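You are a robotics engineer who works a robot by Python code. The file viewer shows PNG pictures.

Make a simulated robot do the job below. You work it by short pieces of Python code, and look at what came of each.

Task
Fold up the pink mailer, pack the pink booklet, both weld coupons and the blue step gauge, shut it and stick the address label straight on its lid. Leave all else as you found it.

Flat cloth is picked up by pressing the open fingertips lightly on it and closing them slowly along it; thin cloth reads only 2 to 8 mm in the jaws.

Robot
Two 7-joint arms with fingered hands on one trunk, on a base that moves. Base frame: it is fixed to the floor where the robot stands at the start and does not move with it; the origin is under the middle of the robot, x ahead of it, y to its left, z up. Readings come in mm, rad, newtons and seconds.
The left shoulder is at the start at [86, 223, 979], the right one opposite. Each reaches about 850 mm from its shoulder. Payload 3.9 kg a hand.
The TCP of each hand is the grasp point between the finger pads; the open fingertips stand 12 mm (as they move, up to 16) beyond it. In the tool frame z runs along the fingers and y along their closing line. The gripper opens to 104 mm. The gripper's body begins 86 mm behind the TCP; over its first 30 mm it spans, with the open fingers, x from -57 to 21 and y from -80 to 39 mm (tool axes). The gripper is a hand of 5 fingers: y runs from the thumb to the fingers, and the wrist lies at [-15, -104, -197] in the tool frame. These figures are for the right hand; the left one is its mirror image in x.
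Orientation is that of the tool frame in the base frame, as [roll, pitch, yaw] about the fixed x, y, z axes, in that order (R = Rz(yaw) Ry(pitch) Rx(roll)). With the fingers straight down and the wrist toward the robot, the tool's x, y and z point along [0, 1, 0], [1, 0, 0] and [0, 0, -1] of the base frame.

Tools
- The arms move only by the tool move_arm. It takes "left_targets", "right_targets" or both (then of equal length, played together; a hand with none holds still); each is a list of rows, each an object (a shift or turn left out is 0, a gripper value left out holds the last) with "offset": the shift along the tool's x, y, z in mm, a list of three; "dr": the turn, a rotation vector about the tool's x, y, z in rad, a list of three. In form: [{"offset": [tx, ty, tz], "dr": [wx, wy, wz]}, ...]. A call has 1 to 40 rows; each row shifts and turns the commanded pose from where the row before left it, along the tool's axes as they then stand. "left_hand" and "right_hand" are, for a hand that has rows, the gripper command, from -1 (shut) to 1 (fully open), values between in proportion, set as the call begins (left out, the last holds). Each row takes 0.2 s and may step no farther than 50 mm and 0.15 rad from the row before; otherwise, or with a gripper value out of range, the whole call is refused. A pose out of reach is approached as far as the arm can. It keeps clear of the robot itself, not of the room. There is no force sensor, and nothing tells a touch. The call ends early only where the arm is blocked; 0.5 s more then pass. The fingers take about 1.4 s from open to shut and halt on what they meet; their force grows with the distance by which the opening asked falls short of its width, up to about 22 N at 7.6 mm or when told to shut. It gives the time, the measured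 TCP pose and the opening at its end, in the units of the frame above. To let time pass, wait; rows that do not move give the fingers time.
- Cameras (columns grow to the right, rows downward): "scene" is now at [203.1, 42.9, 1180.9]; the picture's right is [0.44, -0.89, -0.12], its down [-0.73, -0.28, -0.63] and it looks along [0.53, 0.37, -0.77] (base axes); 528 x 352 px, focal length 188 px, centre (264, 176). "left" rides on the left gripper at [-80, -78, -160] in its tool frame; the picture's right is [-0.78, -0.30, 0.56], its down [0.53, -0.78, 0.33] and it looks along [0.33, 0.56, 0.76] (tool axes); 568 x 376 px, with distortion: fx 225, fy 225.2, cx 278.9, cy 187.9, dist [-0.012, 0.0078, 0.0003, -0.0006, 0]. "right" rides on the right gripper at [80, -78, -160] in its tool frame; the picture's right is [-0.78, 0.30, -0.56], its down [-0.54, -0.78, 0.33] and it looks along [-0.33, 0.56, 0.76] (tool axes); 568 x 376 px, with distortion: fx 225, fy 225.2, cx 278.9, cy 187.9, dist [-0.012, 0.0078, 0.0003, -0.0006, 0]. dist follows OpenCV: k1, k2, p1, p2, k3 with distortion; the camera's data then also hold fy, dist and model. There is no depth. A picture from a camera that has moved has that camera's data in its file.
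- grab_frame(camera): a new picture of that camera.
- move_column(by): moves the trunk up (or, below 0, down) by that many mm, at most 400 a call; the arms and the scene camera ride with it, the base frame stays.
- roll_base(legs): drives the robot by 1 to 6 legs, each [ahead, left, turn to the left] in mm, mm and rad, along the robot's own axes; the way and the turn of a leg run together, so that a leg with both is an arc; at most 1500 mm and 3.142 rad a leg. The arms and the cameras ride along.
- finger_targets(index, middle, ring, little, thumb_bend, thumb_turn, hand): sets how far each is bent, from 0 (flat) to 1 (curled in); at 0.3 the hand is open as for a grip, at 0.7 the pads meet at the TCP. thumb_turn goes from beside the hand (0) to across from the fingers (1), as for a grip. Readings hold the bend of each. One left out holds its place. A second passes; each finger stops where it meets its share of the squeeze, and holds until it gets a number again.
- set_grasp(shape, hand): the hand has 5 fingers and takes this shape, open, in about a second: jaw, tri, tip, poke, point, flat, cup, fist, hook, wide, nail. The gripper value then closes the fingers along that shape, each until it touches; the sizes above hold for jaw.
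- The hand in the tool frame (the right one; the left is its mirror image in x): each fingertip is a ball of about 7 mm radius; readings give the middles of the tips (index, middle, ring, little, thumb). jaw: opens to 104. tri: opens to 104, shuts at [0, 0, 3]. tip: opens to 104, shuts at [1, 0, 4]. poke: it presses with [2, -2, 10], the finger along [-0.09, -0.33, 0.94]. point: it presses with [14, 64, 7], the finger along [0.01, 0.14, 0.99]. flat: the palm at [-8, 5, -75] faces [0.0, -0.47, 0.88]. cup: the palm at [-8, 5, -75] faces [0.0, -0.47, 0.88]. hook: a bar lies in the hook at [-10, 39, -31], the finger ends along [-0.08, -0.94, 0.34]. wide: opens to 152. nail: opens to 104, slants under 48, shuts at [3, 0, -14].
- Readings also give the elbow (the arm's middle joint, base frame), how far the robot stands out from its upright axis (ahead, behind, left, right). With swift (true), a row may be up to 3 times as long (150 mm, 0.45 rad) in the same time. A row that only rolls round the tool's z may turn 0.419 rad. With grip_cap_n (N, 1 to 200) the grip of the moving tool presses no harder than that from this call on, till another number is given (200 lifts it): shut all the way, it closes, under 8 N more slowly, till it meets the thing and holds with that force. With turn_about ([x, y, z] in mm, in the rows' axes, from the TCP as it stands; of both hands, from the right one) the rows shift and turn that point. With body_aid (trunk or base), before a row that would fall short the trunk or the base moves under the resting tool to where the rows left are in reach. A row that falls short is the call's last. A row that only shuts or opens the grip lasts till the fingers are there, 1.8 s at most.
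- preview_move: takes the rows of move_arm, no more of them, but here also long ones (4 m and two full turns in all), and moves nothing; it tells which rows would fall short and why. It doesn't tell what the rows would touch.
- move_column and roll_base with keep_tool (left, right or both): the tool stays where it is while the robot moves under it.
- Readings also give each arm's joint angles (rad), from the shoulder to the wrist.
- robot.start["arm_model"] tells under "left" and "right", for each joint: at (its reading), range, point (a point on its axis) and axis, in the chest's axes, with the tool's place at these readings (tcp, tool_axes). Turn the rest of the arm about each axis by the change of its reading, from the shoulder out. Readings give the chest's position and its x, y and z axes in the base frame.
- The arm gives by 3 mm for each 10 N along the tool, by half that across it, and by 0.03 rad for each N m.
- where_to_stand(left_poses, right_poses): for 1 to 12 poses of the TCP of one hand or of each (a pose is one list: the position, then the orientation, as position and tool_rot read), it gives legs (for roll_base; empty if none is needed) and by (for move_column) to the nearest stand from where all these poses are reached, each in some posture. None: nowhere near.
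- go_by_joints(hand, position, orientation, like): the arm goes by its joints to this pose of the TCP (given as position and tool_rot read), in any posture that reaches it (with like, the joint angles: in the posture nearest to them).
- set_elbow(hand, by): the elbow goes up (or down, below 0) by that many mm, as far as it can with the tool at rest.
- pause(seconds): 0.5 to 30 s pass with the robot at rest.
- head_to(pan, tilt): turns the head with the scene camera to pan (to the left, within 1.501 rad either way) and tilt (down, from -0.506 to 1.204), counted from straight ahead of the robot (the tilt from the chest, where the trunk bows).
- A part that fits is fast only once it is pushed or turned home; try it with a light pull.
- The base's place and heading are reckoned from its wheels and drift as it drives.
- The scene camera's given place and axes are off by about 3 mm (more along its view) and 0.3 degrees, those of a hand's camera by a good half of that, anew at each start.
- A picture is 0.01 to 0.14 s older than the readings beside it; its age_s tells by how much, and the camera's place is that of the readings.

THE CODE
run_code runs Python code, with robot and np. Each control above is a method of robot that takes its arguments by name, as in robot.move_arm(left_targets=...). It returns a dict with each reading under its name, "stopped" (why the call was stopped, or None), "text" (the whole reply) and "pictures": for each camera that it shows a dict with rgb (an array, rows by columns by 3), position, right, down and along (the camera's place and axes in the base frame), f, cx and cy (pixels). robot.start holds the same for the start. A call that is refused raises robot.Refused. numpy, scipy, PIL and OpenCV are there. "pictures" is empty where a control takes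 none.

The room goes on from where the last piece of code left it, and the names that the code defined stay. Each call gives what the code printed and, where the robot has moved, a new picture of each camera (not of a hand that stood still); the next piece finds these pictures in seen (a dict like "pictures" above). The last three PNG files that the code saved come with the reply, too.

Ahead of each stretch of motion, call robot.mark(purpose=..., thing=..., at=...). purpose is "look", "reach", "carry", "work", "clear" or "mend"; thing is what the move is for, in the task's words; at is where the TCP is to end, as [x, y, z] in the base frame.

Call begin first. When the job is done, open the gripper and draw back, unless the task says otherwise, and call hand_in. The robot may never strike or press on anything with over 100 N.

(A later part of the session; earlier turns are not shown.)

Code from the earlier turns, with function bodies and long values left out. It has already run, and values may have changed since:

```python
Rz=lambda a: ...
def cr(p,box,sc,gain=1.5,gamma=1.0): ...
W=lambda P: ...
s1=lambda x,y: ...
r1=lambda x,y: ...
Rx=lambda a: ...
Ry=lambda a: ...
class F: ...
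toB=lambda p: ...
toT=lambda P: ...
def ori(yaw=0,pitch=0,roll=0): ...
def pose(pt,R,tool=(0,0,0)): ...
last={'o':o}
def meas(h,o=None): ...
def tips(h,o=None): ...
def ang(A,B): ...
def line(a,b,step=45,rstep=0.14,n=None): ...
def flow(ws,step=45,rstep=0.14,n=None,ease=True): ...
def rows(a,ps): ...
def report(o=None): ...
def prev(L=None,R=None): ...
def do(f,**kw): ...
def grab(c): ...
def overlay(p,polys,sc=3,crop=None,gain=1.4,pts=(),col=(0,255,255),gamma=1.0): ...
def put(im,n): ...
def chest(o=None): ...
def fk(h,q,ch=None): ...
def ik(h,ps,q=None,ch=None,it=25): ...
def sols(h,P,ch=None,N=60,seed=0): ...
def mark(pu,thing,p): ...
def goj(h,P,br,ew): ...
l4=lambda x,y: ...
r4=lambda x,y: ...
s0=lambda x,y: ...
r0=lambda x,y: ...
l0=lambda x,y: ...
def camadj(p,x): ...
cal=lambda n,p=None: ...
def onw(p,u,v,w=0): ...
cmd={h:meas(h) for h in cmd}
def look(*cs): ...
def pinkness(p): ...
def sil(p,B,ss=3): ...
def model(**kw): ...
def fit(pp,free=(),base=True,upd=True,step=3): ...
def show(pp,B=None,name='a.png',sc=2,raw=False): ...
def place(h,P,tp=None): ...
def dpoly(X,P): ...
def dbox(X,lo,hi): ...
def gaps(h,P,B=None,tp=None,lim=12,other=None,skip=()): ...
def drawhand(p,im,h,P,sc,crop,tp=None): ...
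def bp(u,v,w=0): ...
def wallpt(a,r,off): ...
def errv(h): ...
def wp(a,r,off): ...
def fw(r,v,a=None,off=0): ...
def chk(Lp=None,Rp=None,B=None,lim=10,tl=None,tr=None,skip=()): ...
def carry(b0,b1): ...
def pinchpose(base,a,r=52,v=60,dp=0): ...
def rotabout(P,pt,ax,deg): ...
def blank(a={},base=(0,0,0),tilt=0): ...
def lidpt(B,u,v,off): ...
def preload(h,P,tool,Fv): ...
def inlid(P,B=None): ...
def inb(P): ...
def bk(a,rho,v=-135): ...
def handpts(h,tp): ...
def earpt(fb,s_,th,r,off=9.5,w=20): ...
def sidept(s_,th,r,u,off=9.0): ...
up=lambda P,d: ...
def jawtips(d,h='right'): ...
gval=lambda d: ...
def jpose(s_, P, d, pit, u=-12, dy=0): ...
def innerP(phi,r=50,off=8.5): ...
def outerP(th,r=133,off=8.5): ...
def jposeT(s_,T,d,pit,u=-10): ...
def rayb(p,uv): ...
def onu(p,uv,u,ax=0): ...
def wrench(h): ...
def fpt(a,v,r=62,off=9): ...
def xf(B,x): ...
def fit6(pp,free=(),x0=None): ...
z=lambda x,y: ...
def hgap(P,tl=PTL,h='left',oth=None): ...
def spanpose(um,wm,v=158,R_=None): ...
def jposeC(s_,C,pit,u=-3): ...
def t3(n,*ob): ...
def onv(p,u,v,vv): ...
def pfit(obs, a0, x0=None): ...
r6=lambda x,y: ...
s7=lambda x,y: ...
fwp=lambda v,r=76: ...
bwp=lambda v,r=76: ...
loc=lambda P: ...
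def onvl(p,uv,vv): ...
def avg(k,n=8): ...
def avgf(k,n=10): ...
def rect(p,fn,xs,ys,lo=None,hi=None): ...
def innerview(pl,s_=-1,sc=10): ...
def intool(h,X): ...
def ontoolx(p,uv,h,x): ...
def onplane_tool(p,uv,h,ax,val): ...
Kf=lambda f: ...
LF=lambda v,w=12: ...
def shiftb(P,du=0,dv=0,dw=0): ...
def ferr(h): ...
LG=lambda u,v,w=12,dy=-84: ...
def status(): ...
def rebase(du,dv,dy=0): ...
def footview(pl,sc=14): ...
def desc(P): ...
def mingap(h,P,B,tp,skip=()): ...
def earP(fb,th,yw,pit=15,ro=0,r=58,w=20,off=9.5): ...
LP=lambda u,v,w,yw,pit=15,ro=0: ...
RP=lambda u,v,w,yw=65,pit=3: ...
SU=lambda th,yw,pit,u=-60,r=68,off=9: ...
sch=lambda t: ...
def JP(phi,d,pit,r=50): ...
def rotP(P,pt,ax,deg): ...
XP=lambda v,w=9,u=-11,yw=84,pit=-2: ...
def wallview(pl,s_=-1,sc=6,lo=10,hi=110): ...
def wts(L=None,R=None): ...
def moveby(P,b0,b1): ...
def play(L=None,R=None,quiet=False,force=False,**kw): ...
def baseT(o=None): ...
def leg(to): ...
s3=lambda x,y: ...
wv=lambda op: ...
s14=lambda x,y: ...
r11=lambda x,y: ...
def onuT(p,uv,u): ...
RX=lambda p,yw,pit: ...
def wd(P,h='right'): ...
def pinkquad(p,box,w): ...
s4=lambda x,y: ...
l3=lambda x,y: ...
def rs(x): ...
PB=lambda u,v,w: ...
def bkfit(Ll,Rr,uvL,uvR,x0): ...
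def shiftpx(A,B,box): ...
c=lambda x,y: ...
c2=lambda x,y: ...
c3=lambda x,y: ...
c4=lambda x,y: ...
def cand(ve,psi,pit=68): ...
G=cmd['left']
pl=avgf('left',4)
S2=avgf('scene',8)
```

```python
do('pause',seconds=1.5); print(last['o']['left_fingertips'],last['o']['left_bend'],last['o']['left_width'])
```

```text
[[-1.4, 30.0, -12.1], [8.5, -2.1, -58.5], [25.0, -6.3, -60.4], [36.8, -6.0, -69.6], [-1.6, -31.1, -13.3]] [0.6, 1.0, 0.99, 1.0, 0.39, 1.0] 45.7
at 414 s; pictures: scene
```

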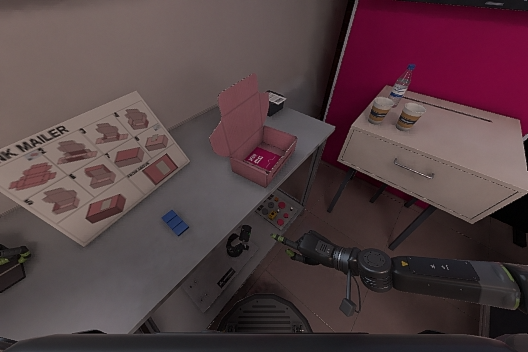

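```python
do('finger_targets',ring=0.83,little=0.81,hand='left'); print(last['o']['left_fingertips'],last['o']['left_bend'],last['o']['left_width'],last['o']['time_s'])
print(last['o']['text'][:600])
```

```text
[[-1.4, 30.0, -12.1], [8.5, -2.1, -58.5], [25.2, -6.5, -55.7], [36.2, -7.2, -66.2], [-1.6, -31.1, -13.3]] [0.6, 1.0, 0.96, 0.99, 0.39, 1.0] 45.7 414.8
time_s: 414.8
left_position: [426.9, 973.4, 877.0]
left_tool_rot: [-3.139, 0.006, 0.347]
left_width: 45.7
left_shape: fingers
left_bend: [0.6, 1.0, 0.96, 0.99, 0.39, 1.0]
left_fingertips: [[-1.4, 30.0, -12.1], [8.5, -2.1, -58.5], [25.2, -6.5, -55.7], [36.2, -7.2, -66.2], [-1.6, -31.1, -13.3]]
left_joint angles: [2.744, 2.018, -2.438, 0.88, 1.737, -1.55, -1.656]
left_elbow: [138.1, 938.7, 1107.5]
right_position: [88.3, 252.7, 832.7]
right_tool_rot: [2.72, 0.002, 2.065]
right_width: 47.2
right_shape: fingers
right_bend: [0.0, 1.0, 1.0, 1.0, 1.0, 0.82]
right_fingertips: [[12.5, 96.2, -24.6], [-10
at 415 s; pictures: scene
```

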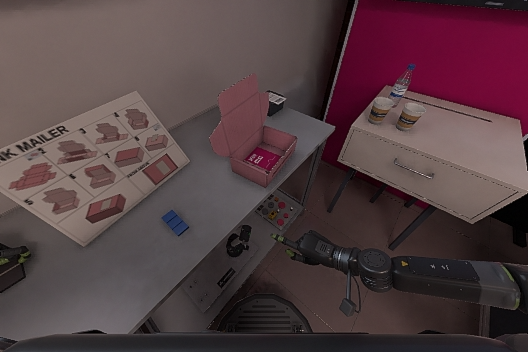

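```python
do('pause',seconds=1.0); print(last['o']['left_fingertips'],last['o']['left_bend'],last['o']['left_width'],last['o']['time_s'])
```

```text
[[-1.4, 30.0, -12.1], [8.5, -2.1, -58.5], [24.7, -6.0, -55.1], [37.2, -7.8, -65.4], [-1.6, -31.1, -13.3]] [0.6, 1.0, 0.95, 0.99, 0.39, 1.0] 45.7 415.8
at 416 s; pictures: scene
```

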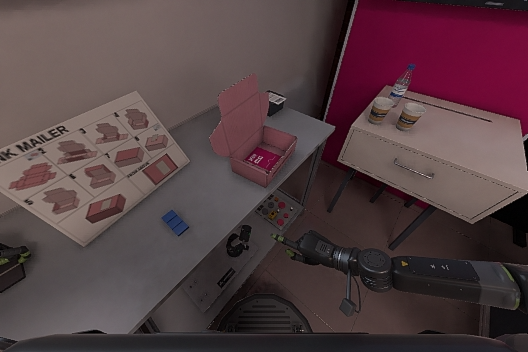

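```python
do('finger_targets',middle=0.92,ring=0.82,little=0.80,hand='left'); print(last['o']['left_fingertips'],last['o']['left_bend'],last['o']['left_width'],last['o']['time_s'])
```

```text
[[-1.4, 30.0, -12.1], [9.3, -3.4, -55.8], [24.9, -8.1, -51.7], [36.8, -7.4, -60.9], [-1.6, -31.1, -13.3]] [0.6, 0.99, 0.93, 0.95, 0.39, 1.0] 45.7 416.7
at 417 s; pictures: scene
```

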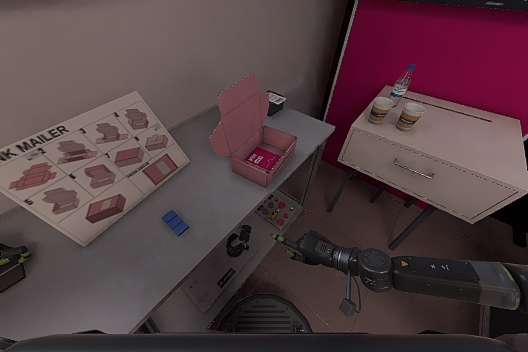

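```python
play([cmd['left']],None,quiet=True,grip_cap_n=200); print(last['o']['left_fingertips'],last['o']['left_bend'],last['o']['left_width'],last['o']['time_s'],last['o']['left_shape'])
do('finger_targets',ring=0.82,little=0.80,hand='left'); print(last['o']['left_fingertips'],last['o']['left_bend'],last['o']['left_width'],last['o']['time_s'])
pl=avgf('left',4); put(cr(pl,(220,130,400,310),7,2),'a.png')
```

```text
[[-1.4, 30.0, -12.1], [8.5, -7.2, -50.3], [24.9, -10.5, -45.6], [35.0, -8.1, -54.6], [-1.6, -31.1, -13.3]] [0.6, 0.96, 0.9, 0.92, 0.39, 1.0] 45.7 417.4 fingers
[[-1.4, 30.0, -12.1], [9.3, -13.1, -44.0], [25.3, -14.0, -36.6], [34.5, -11.8, -46.5], [-1.6, -31.1, -13.3]] [0.6, 0.92, 0.86, 0.88, 0.39, 1.0] 45.7 418.3
at 418 s; pictures: scene, a.png
```

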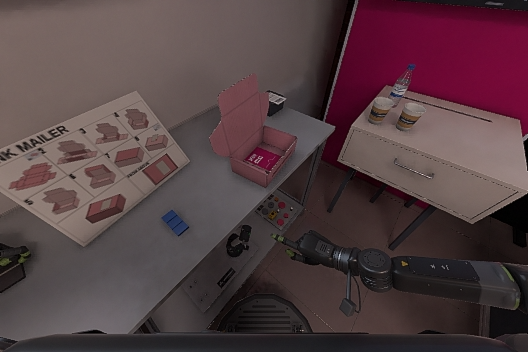

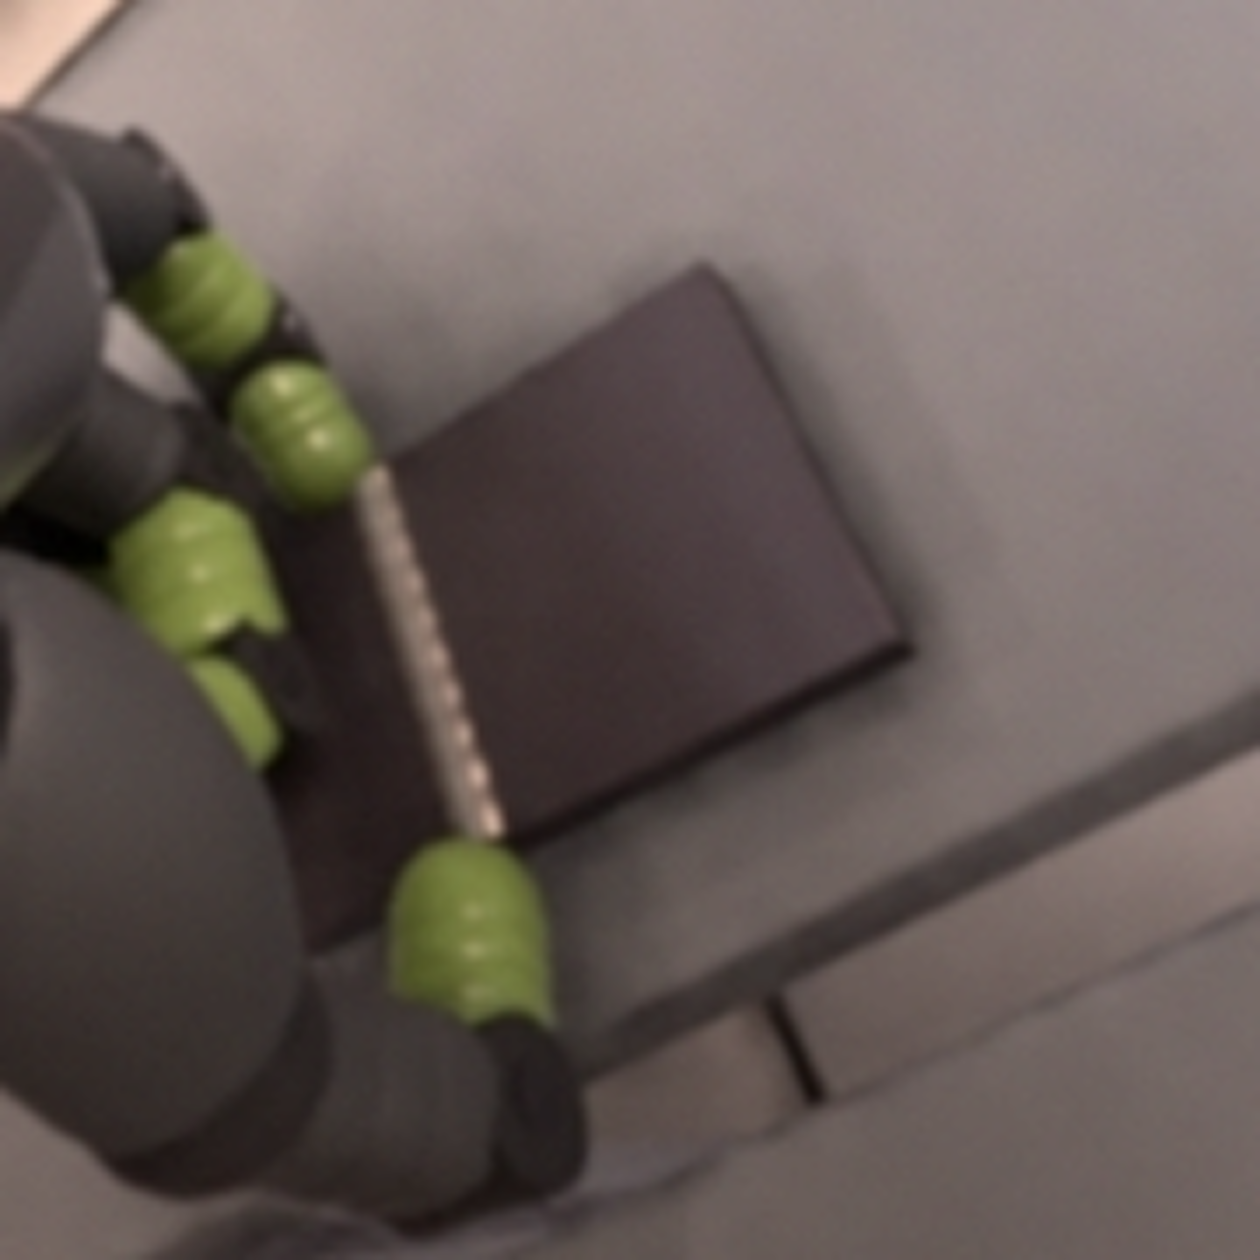

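```python
do('pause',seconds=1.6); print(last['o']['left_fingertips'],last['o']['left_bend'],last['o']['left_width'],last['o']['time_s']); print(tips('left').round(1))
pl=avgf('left',4); put(cr(pl,(220,130,400,310),7,2),'a.png')
S2=avgf('scene',8); put(cr(S2,(0,220,60,300),14,2.2),'b.png')
```

```text
[[-1.4, 30.0, -12.1], [9.3, -13.1, -44.0], [25.1, -14.5, -36.4], [34.5, -11.8, -46.5], [-1.6, -31.1, -13.3]] [0.6, 0.92, 0.86, 0.88, 0.39, 1.0] 45.7 419.9
[[227.7 770.9   5.9]
 [239.4 813.7  37.8]
 [255.2 814.9  30.1]
 [264.6 812.   40.2]
 [228.7 832.    7.2]]
at 420 s; pictures: scene, a.png, b.png
```

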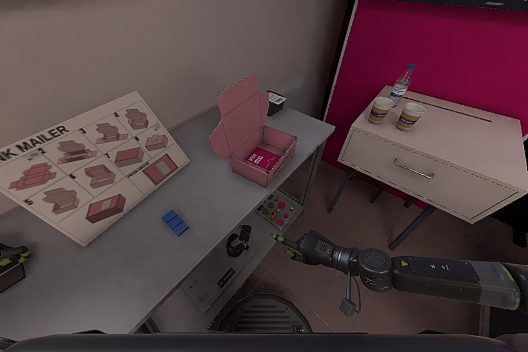

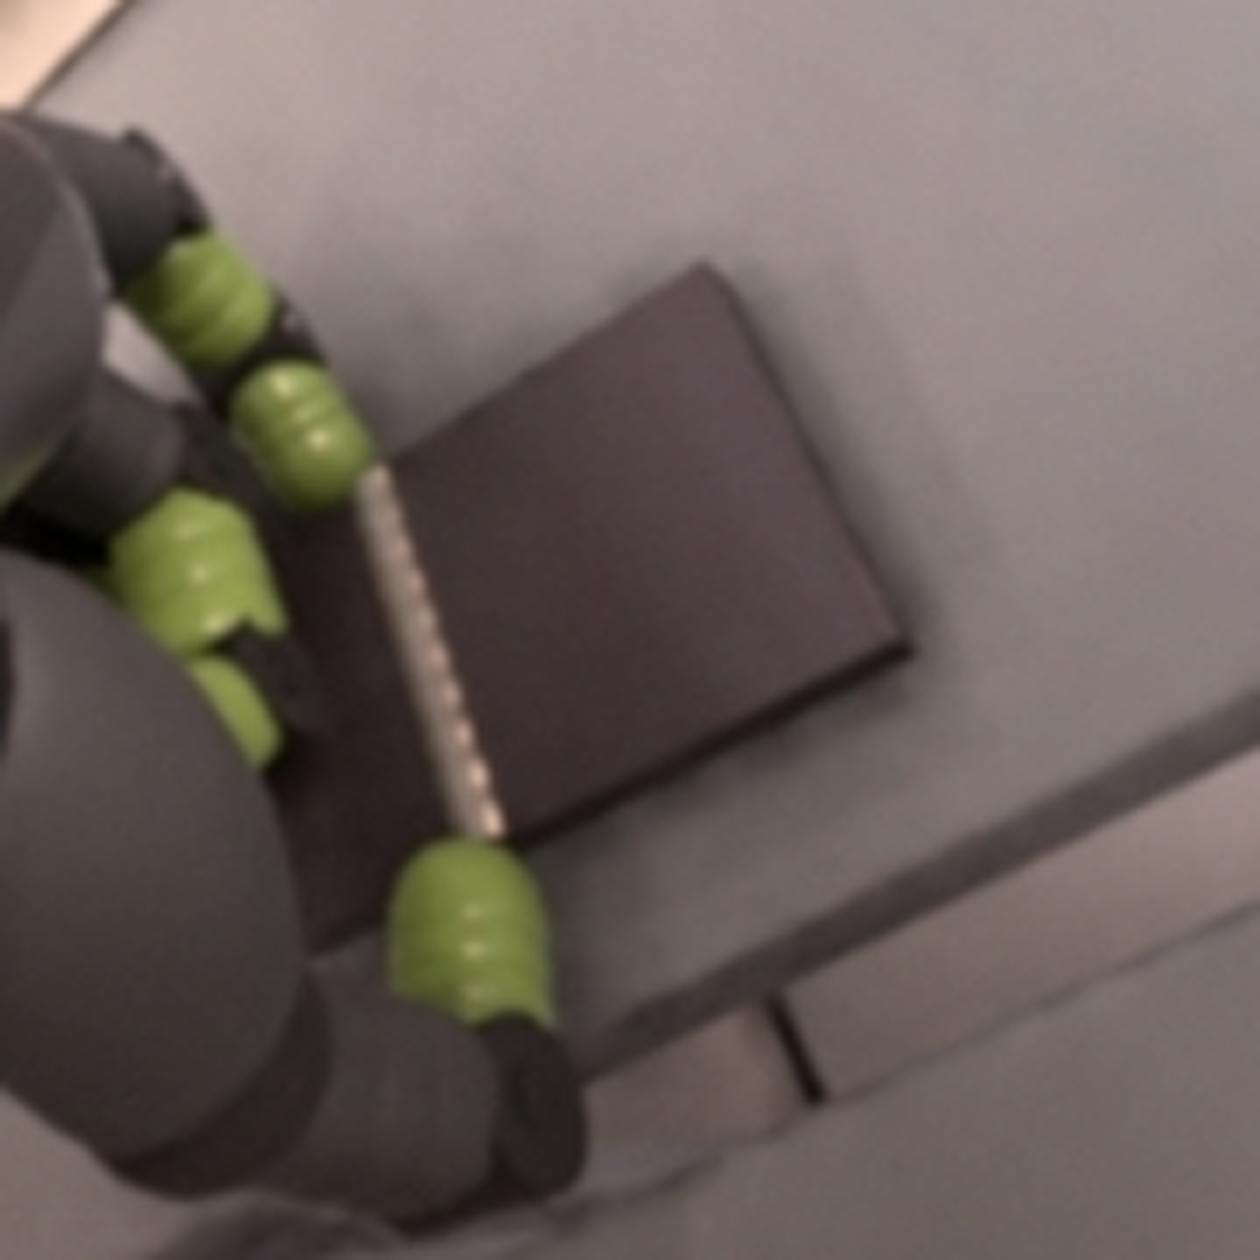

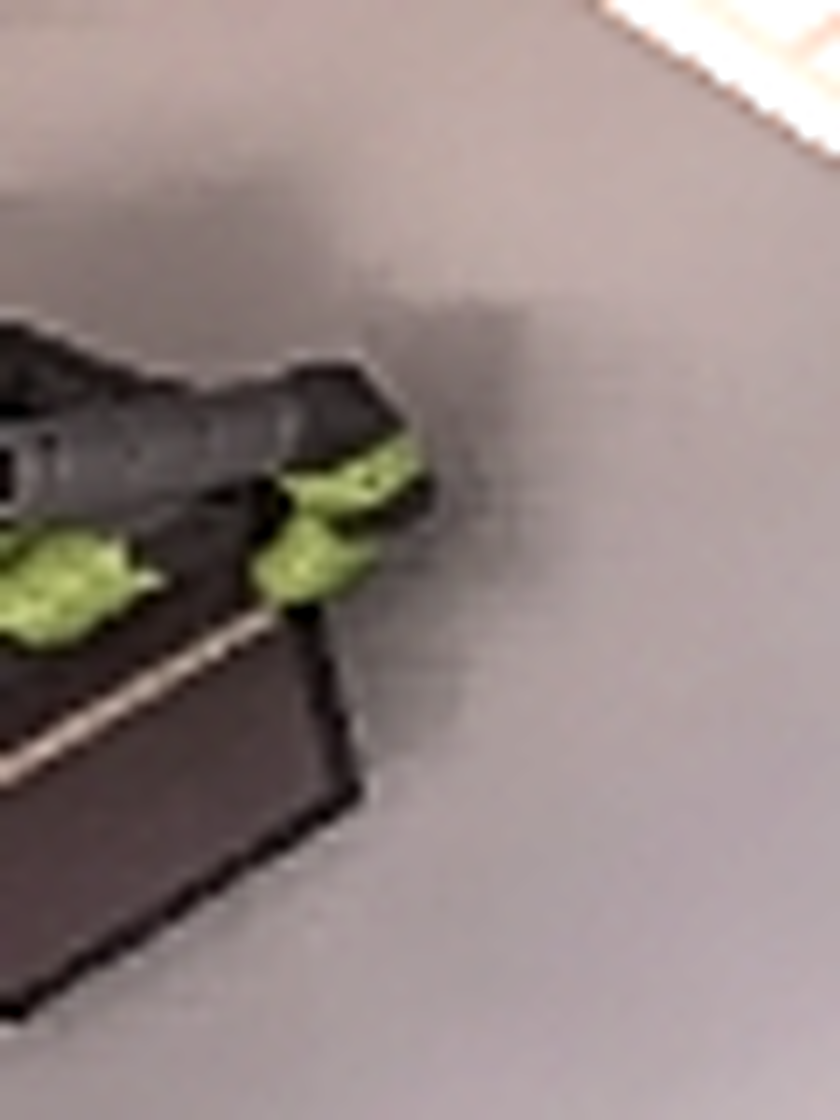

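```python
do('finger_targets',middle=0.885,ring=0.82,little=0.80,hand='left'); print(last['o']['left_fingertips'],last['o']['left_bend'],last['o']['left_width'],last['o']['time_s']); print(tips('left').round(1))
pl=avgf('left',4); put(cr(pl,(220,130,400,310),7,2),'a.png'); pl0=pl
```

```text
[[-1.4, 30.0, -12.1], [9.3, -14.1, -35.2], [23.8, -13.7, -28.4], [34.0, -10.7, -39.9], [-1.6, -31.1, -13.3]] [0.6, 0.88, 0.83, 0.85, 0.39, 1.0] 45.7 420.8
[[227.7 770.9   5.9]
 [239.4 814.8  29. ]
 [253.9 814.1  22.1]
 [264.1 810.9  33.6]
 [228.7 832.    7.2]]
at 421 s; pictures: scene, a.png
```

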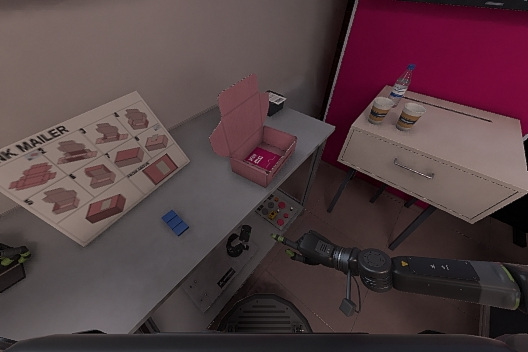

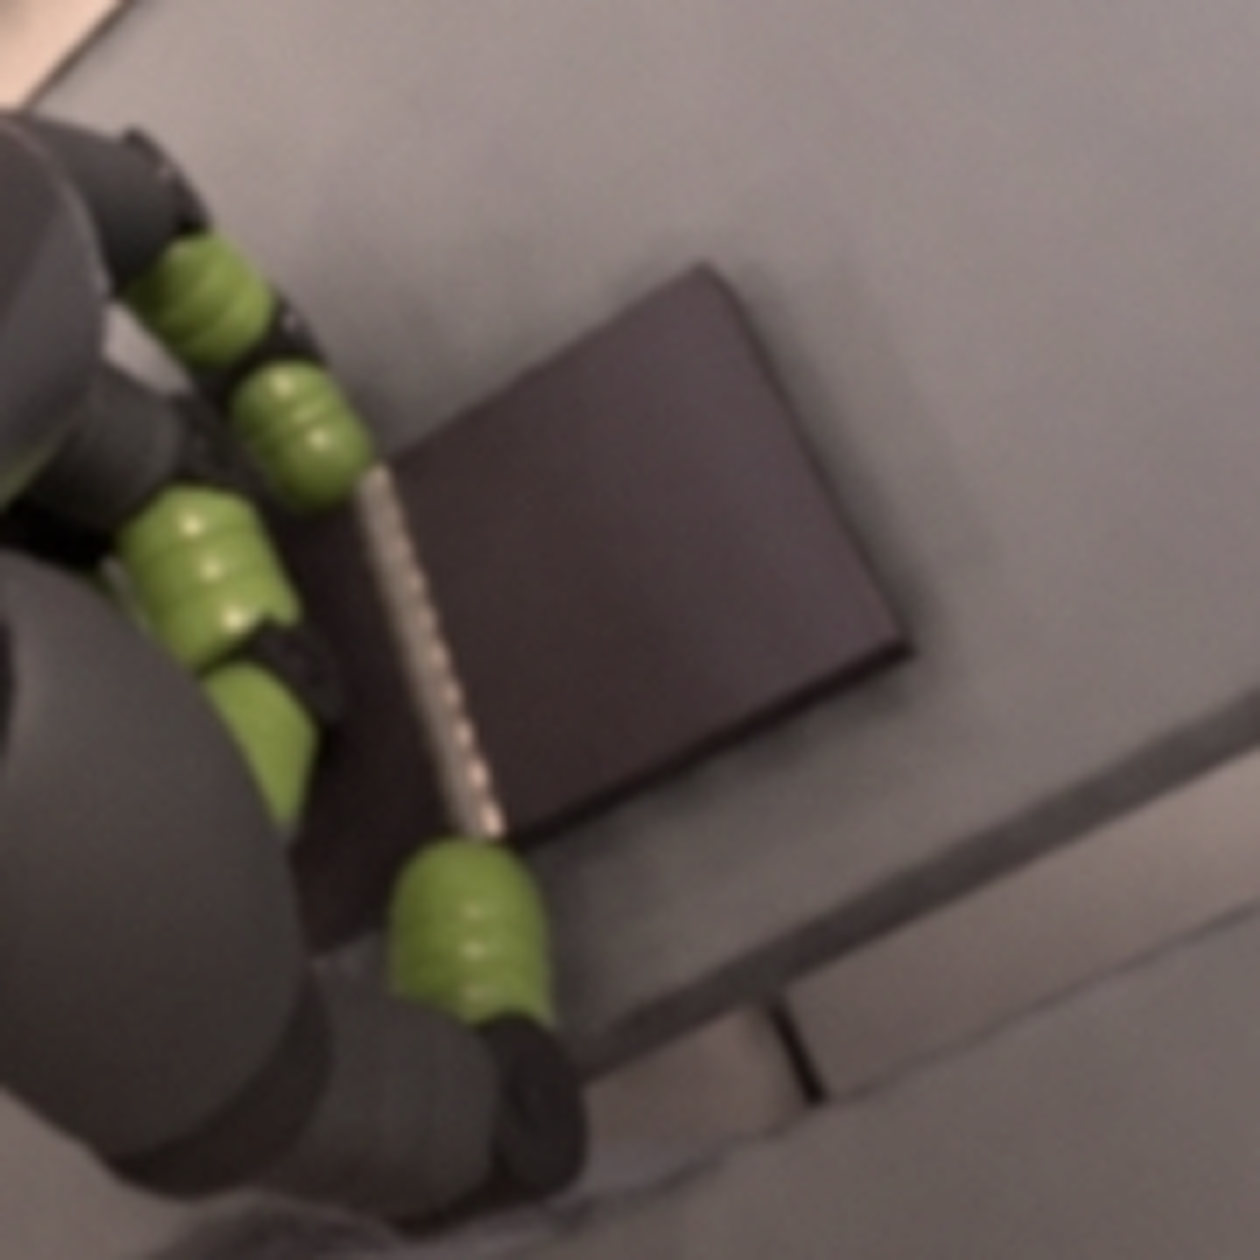

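```python
G=cmd['left']
play([shiftb(G,-du,0,d) for du,d in ((0,3),(0,8),(2,14),(5,20),(9,25),(11,27),(11,27),(11,27))],None); print(last['o']['left_fingertips'],last['o']['left_bend']); print(tips('left')[[0,2,4]].round(1))
pl=avgf('left',6); put(cr(pl,(220,130,400,310),7,2),'a.png')
S2=avgf('scene',8); put(cr(S2,(0,220,60,300),14,2.2),'b.png')
```

```text
left tcp [217.5 798.7  20. ] err [-1.1 -8.6 -8. ] rot err 0.011 w 36.5 elbow [-68.4 886.9 224.9] q [2.618, 2.044, -2.278, 1.023, 1.726, -1.587, -1.562]
right tcp [-344.5  249.1  -50.5] err [-3.3 -2.1  1.8] rot err 0.004 w 47.2 elbow [-766.1  108.8  229.5] q [0.693, 1.14, -1.674, 2.213, -0.585, -0.281, 1.381]
t 422.6 stopped None ["left joints allow a turn about the tool's z of: [0.349, -2.967]"]
[[-0.4, 25.9, -12.9], [9.3, -14.1, -35.2], [24.0, -11.9, -23.8], [35.8, -9.4, -28.9], [-1.0, -26.4, -13.6]] [0.66, 0.88, 0.82, 0.8, 0.44, 1.0]
[[216.7 772.8  32.9]
 [241.9 810.1  43.7]
 [217.1 825.1  33.7]]
at 423 s; pictures: scene, left, a.png, b.png
```

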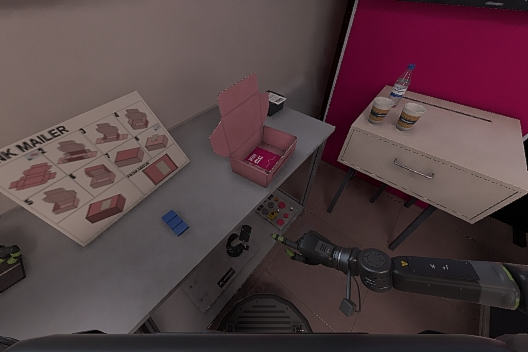

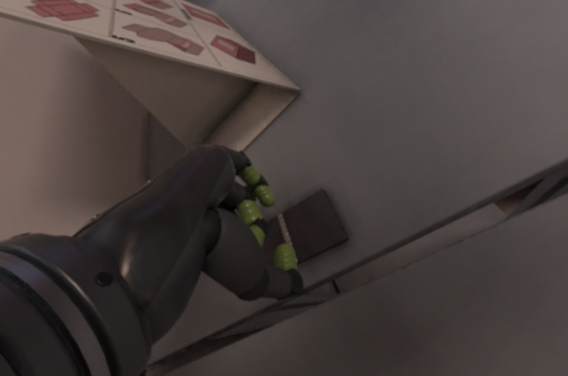

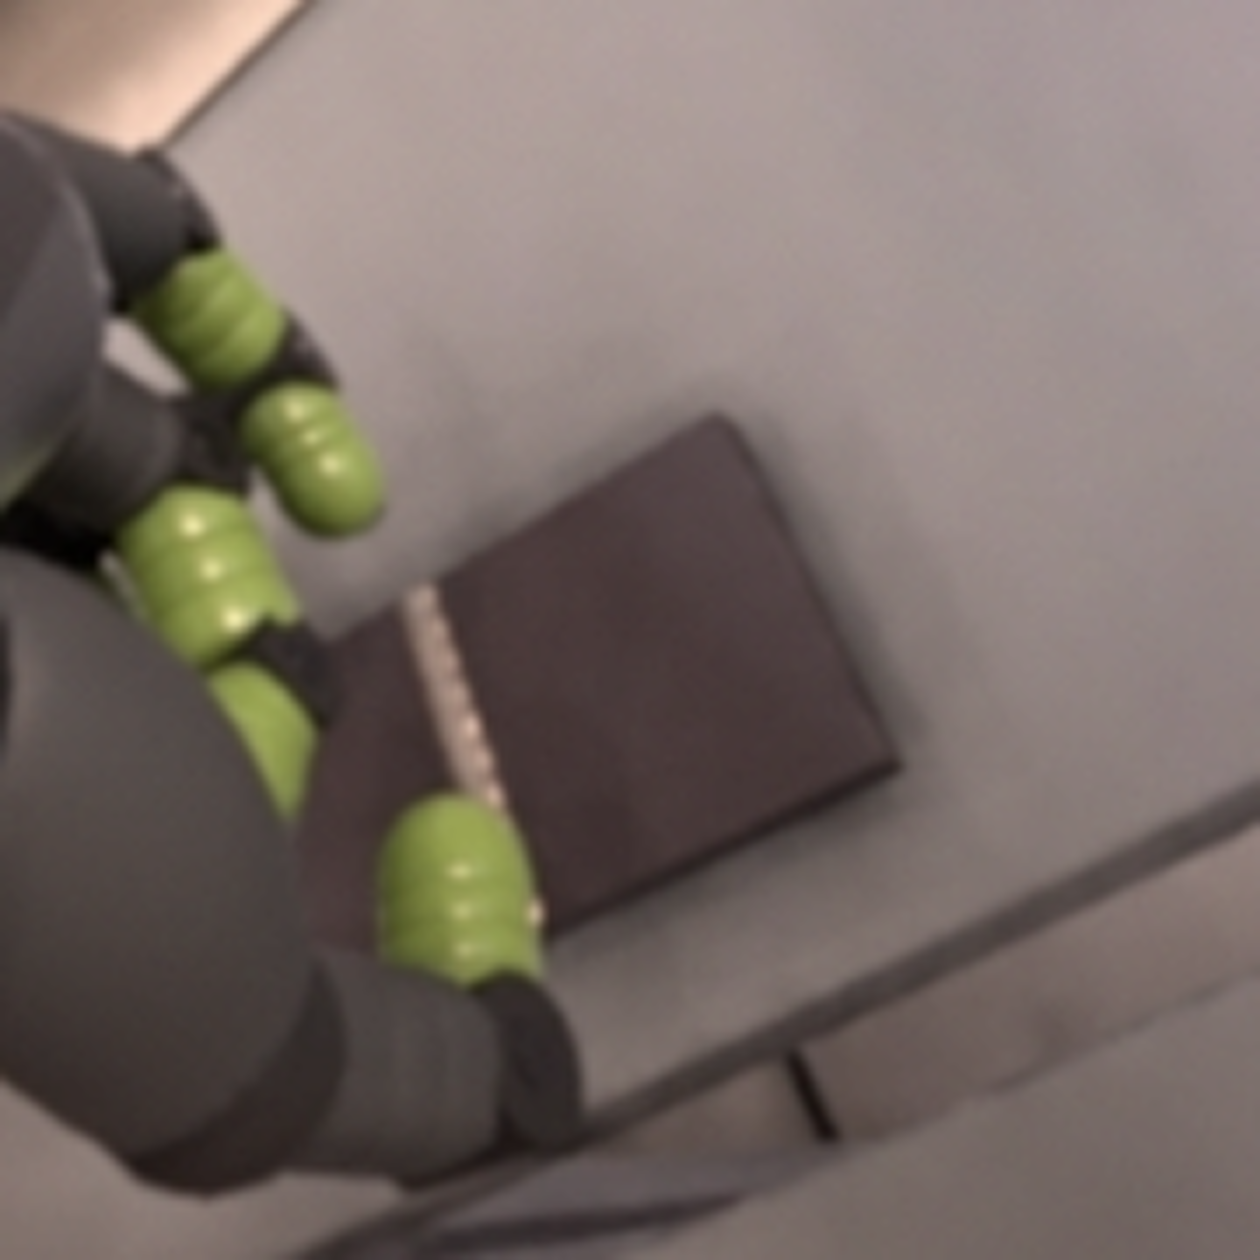

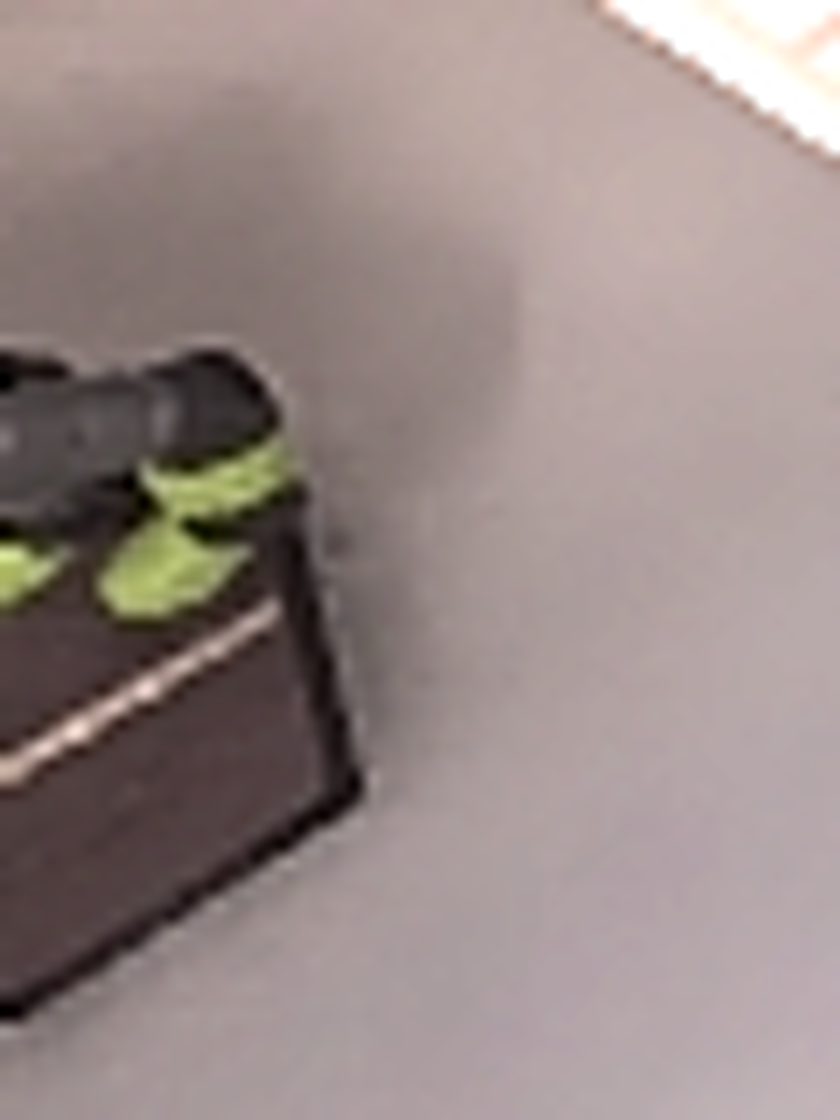

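```python
mark('mend','left weld coupon',pose((228,801,-5),ori(-91)))
Rn=rotP(pose((0,0,0),ori(-92)),np.zeros(3),np.array([1.,0,0]),1.3)[1]
G0=cmd['left']
A=(np.array([227.5,809.3,22.]),Rn); B_=(np.array([227.8,809.3,2.6]),Rn)
L=line(G0,A,n=3)+line(A,B_,n=3)
play(L,None,left_hand=56/52-1,grip_cap_n=14); print(tips('left')[[0,4]].round(1)); print(last['o']['left_fingertips'],last['o']['left_bend'],last['o']['left_shape'])
pl=avgf('left',4); put(cr(pl,(220,130,400,310),7,2),'a.png')
```

```text
left tcp [227.7 800.8  -3. ] err [-0.1 -8.5 -5.6] rot err 0.012 w 55.1 elbow [-52.7 873.8 226.2] q [2.724, 2.011, -2.433, 0.894, 1.744, -1.555, -1.662]
right tcp [-344.9  249.   -50.5] err [-3.7 -2.1  1.8] rot err 0.004 w 47.2 elbow [-766.7  106.7  227. ] q [0.691, 1.14, -1.674, 2.213, -0.585, -0.281, 1.381]
t 424.2 stopped None ["left joints allow a turn about the tool's z of: [0.175, -2.793]"]
[[226.6 766.    5.5]
 [229.  836.2   6.8]]
[[0.2, 34.8, -8.8], [8.4, -3.9, -47.6], [25.2, -7.0, -55.0], [36.8, -8.0, -62.1], [0.0, -35.5, -9.4]] [0.54, 0.93, 0.95, 0.96, 0.38, 1.0] nail
at 424 s; pictures: scene, left, a.png
```

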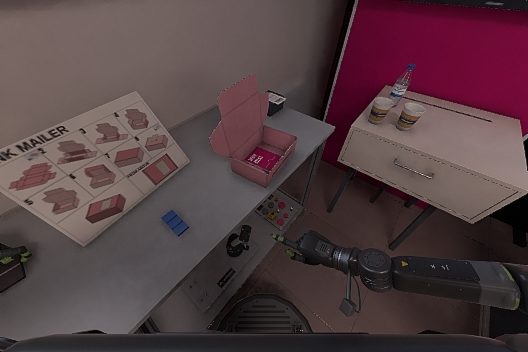

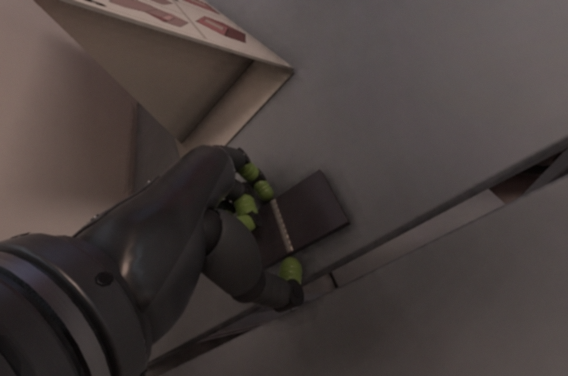

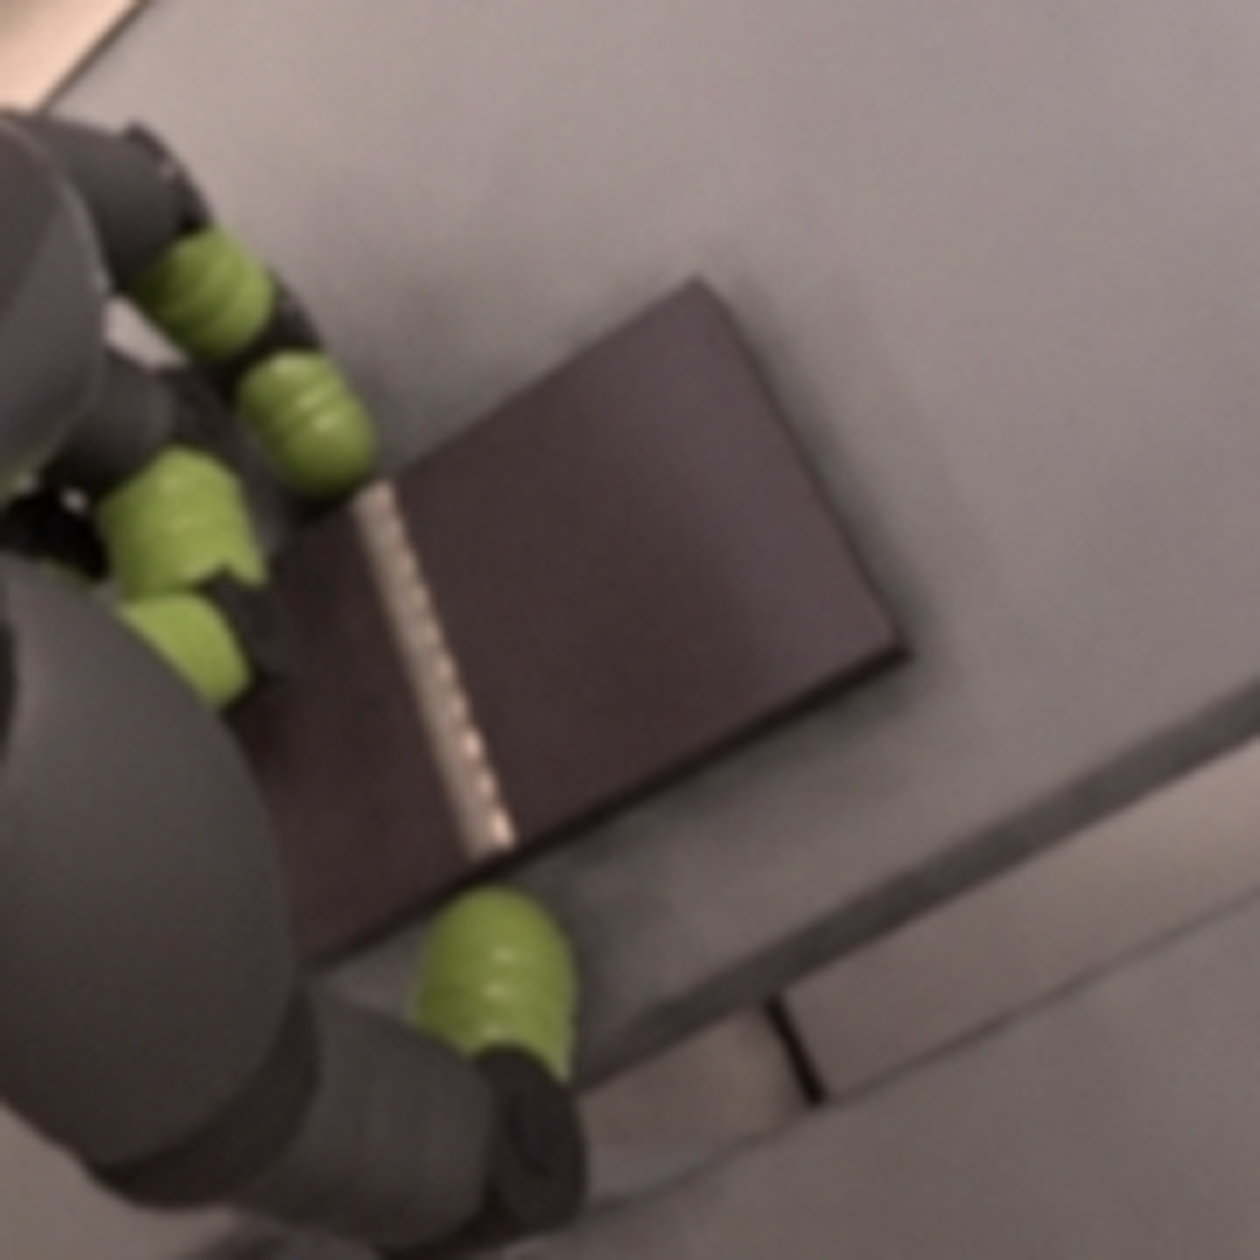

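```python
G=up(cmd['left'],-0.4)
play([G]*5,None,left_hand=-1,grip_cap_n=14); print(tips('left')[[0,4]].round(1)); print(last['o']['left_fingertips'],last['o']['left_bend'])
pl=avgf('left',4); put(cr(pl,(220,130,400,310),7,2),'a.png'); pl0=pl
```

```text
left tcp [226.9 801.   -4.9] err [-0.9 -8.3 -7.1] rot err 0.012 w 43.5 elbow [-52.7 873.8 226.2] q [2.726, 2.011, -2.436, 0.894, 1.742, -1.552, -1.665]
right tcp [-344.6  249.2  -50.5] err [-3.5 -2.   1.8] rot err 0.004 w 47.2 elbow [-766.3  108.   226.9] q [0.693, 1.138, -1.674, 2.213, -0.583, -0.281, 1.381]
t 426.1 stopped None ["left joints allow a turn about the tool's z of: [0.175, -2.793]"]
[[224.5 772.3   8.9]
 [226.9 830.9   9.3]]
[[-1.2, 28.6, -14.1], [8.9, -3.1, -54.9], [24.5, -4.6, -61.7], [36.5, -5.7, -67.2], [-1.2, -30.0, -13.8]] [0.62, 0.98, 1.0, 1.0, 0.41, 1.0]
at 426 s; pictures: scene, left, a.png
```

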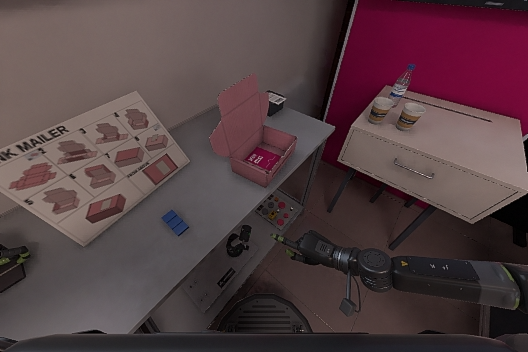

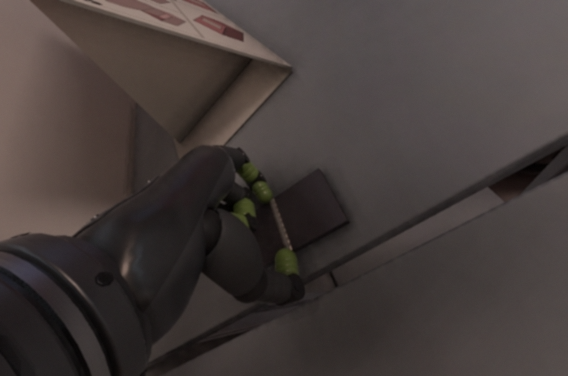

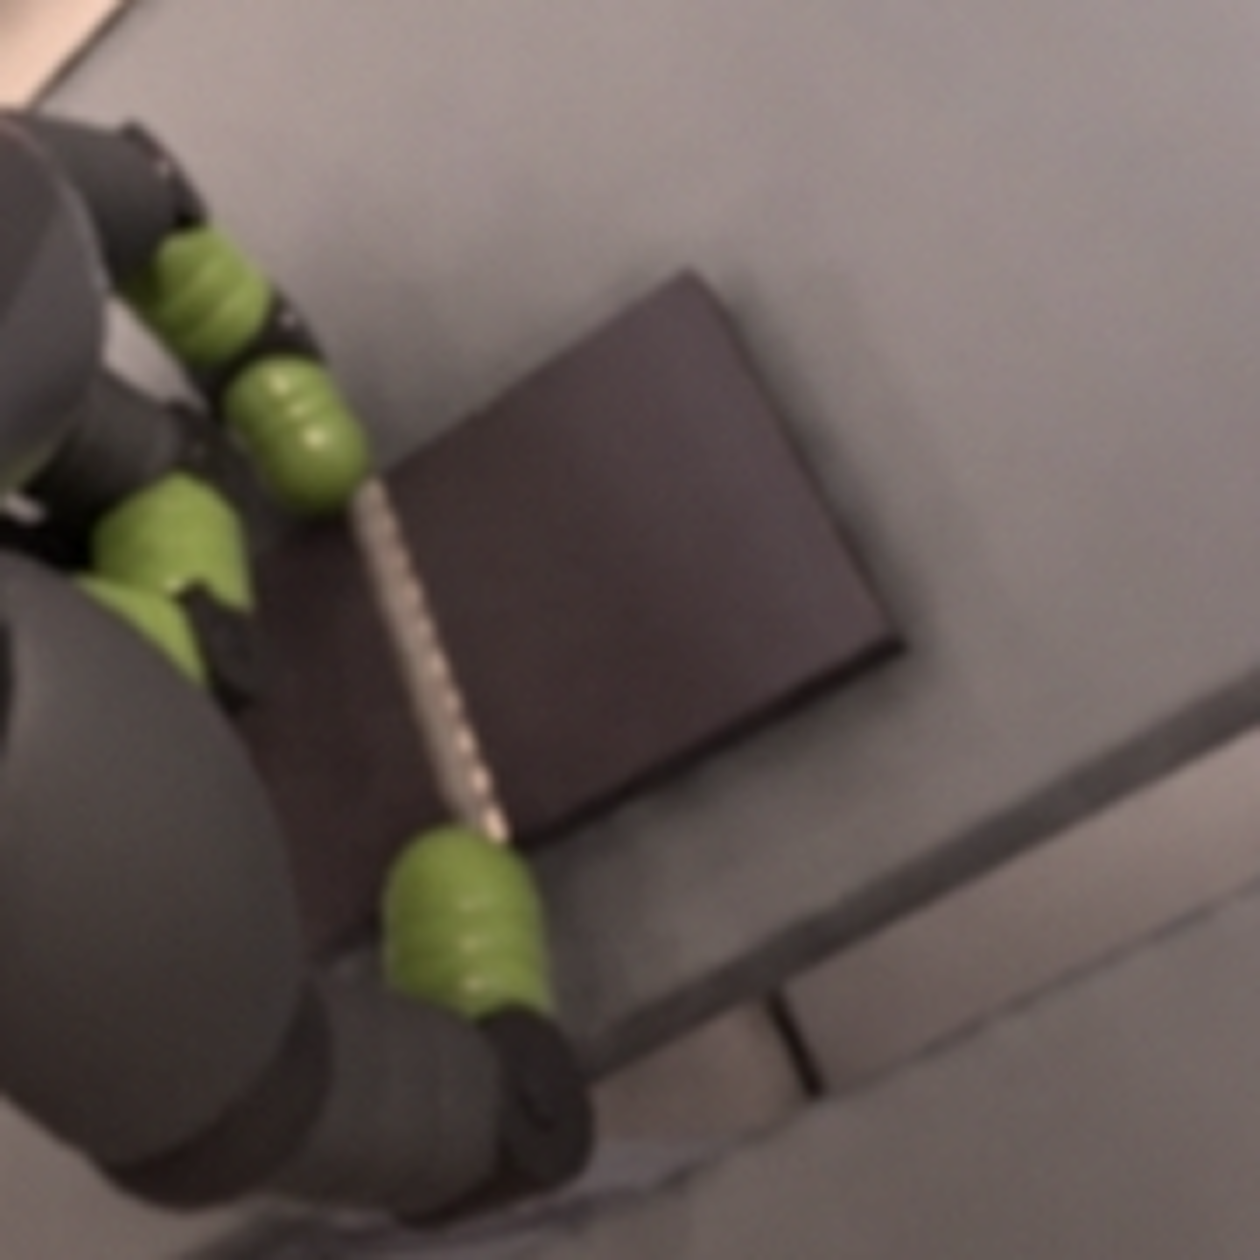

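```python
G=cmd['left']
play([up(G,d) for d in (3,7,12,12,12,12)],None); print(last['o']['left_fingertips'],last['o']['left_bend']); print(tips('left')[[0,4]].round(1))
pl=avgf('left',6); put(cr(pl,(220,130,400,310),7,2),'a.png')
S2=avgf('scene',8); put(cr(S2,(0,220,60,300),14,2.2),'b.png')
```

```text
left tcp [227.8 802.1   4.9] err [ 0.  -7.2 -9.3] rot err 0.012 w 42.9 elbow [-52.6 877.9 229.8] q [2.697, 2.005, -2.395, 0.918, 1.742, -1.567, -1.644]
right tcp [-344.3  249.1  -50.4] err [-3.1 -2.   1.9] rot err 0.004 w 47.2 elbow [-766.2  106.3  224.3] q [0.691, 1.14, -1.672, 2.213, -0.586, -0.279, 1.382]
t 427.5 stopped None ["left joints allow a turn about the tool's z of: [0.175, -2.793]"]
[[-1.1, 29.1, -13.4], [9.5, -2.4, -58.2], [25.2, -4.1, -66.1], [36.7, -6.1, -70.8], [-2.2, -27.8, -13.9]] [0.62, 1.0, 1.0, 1.0, 0.42, 1.0]
[[225.5 772.9  18. ]
 [226.8 829.8  19.2]]
at 428 s; pictures: scene, left, a.png, b.png
```

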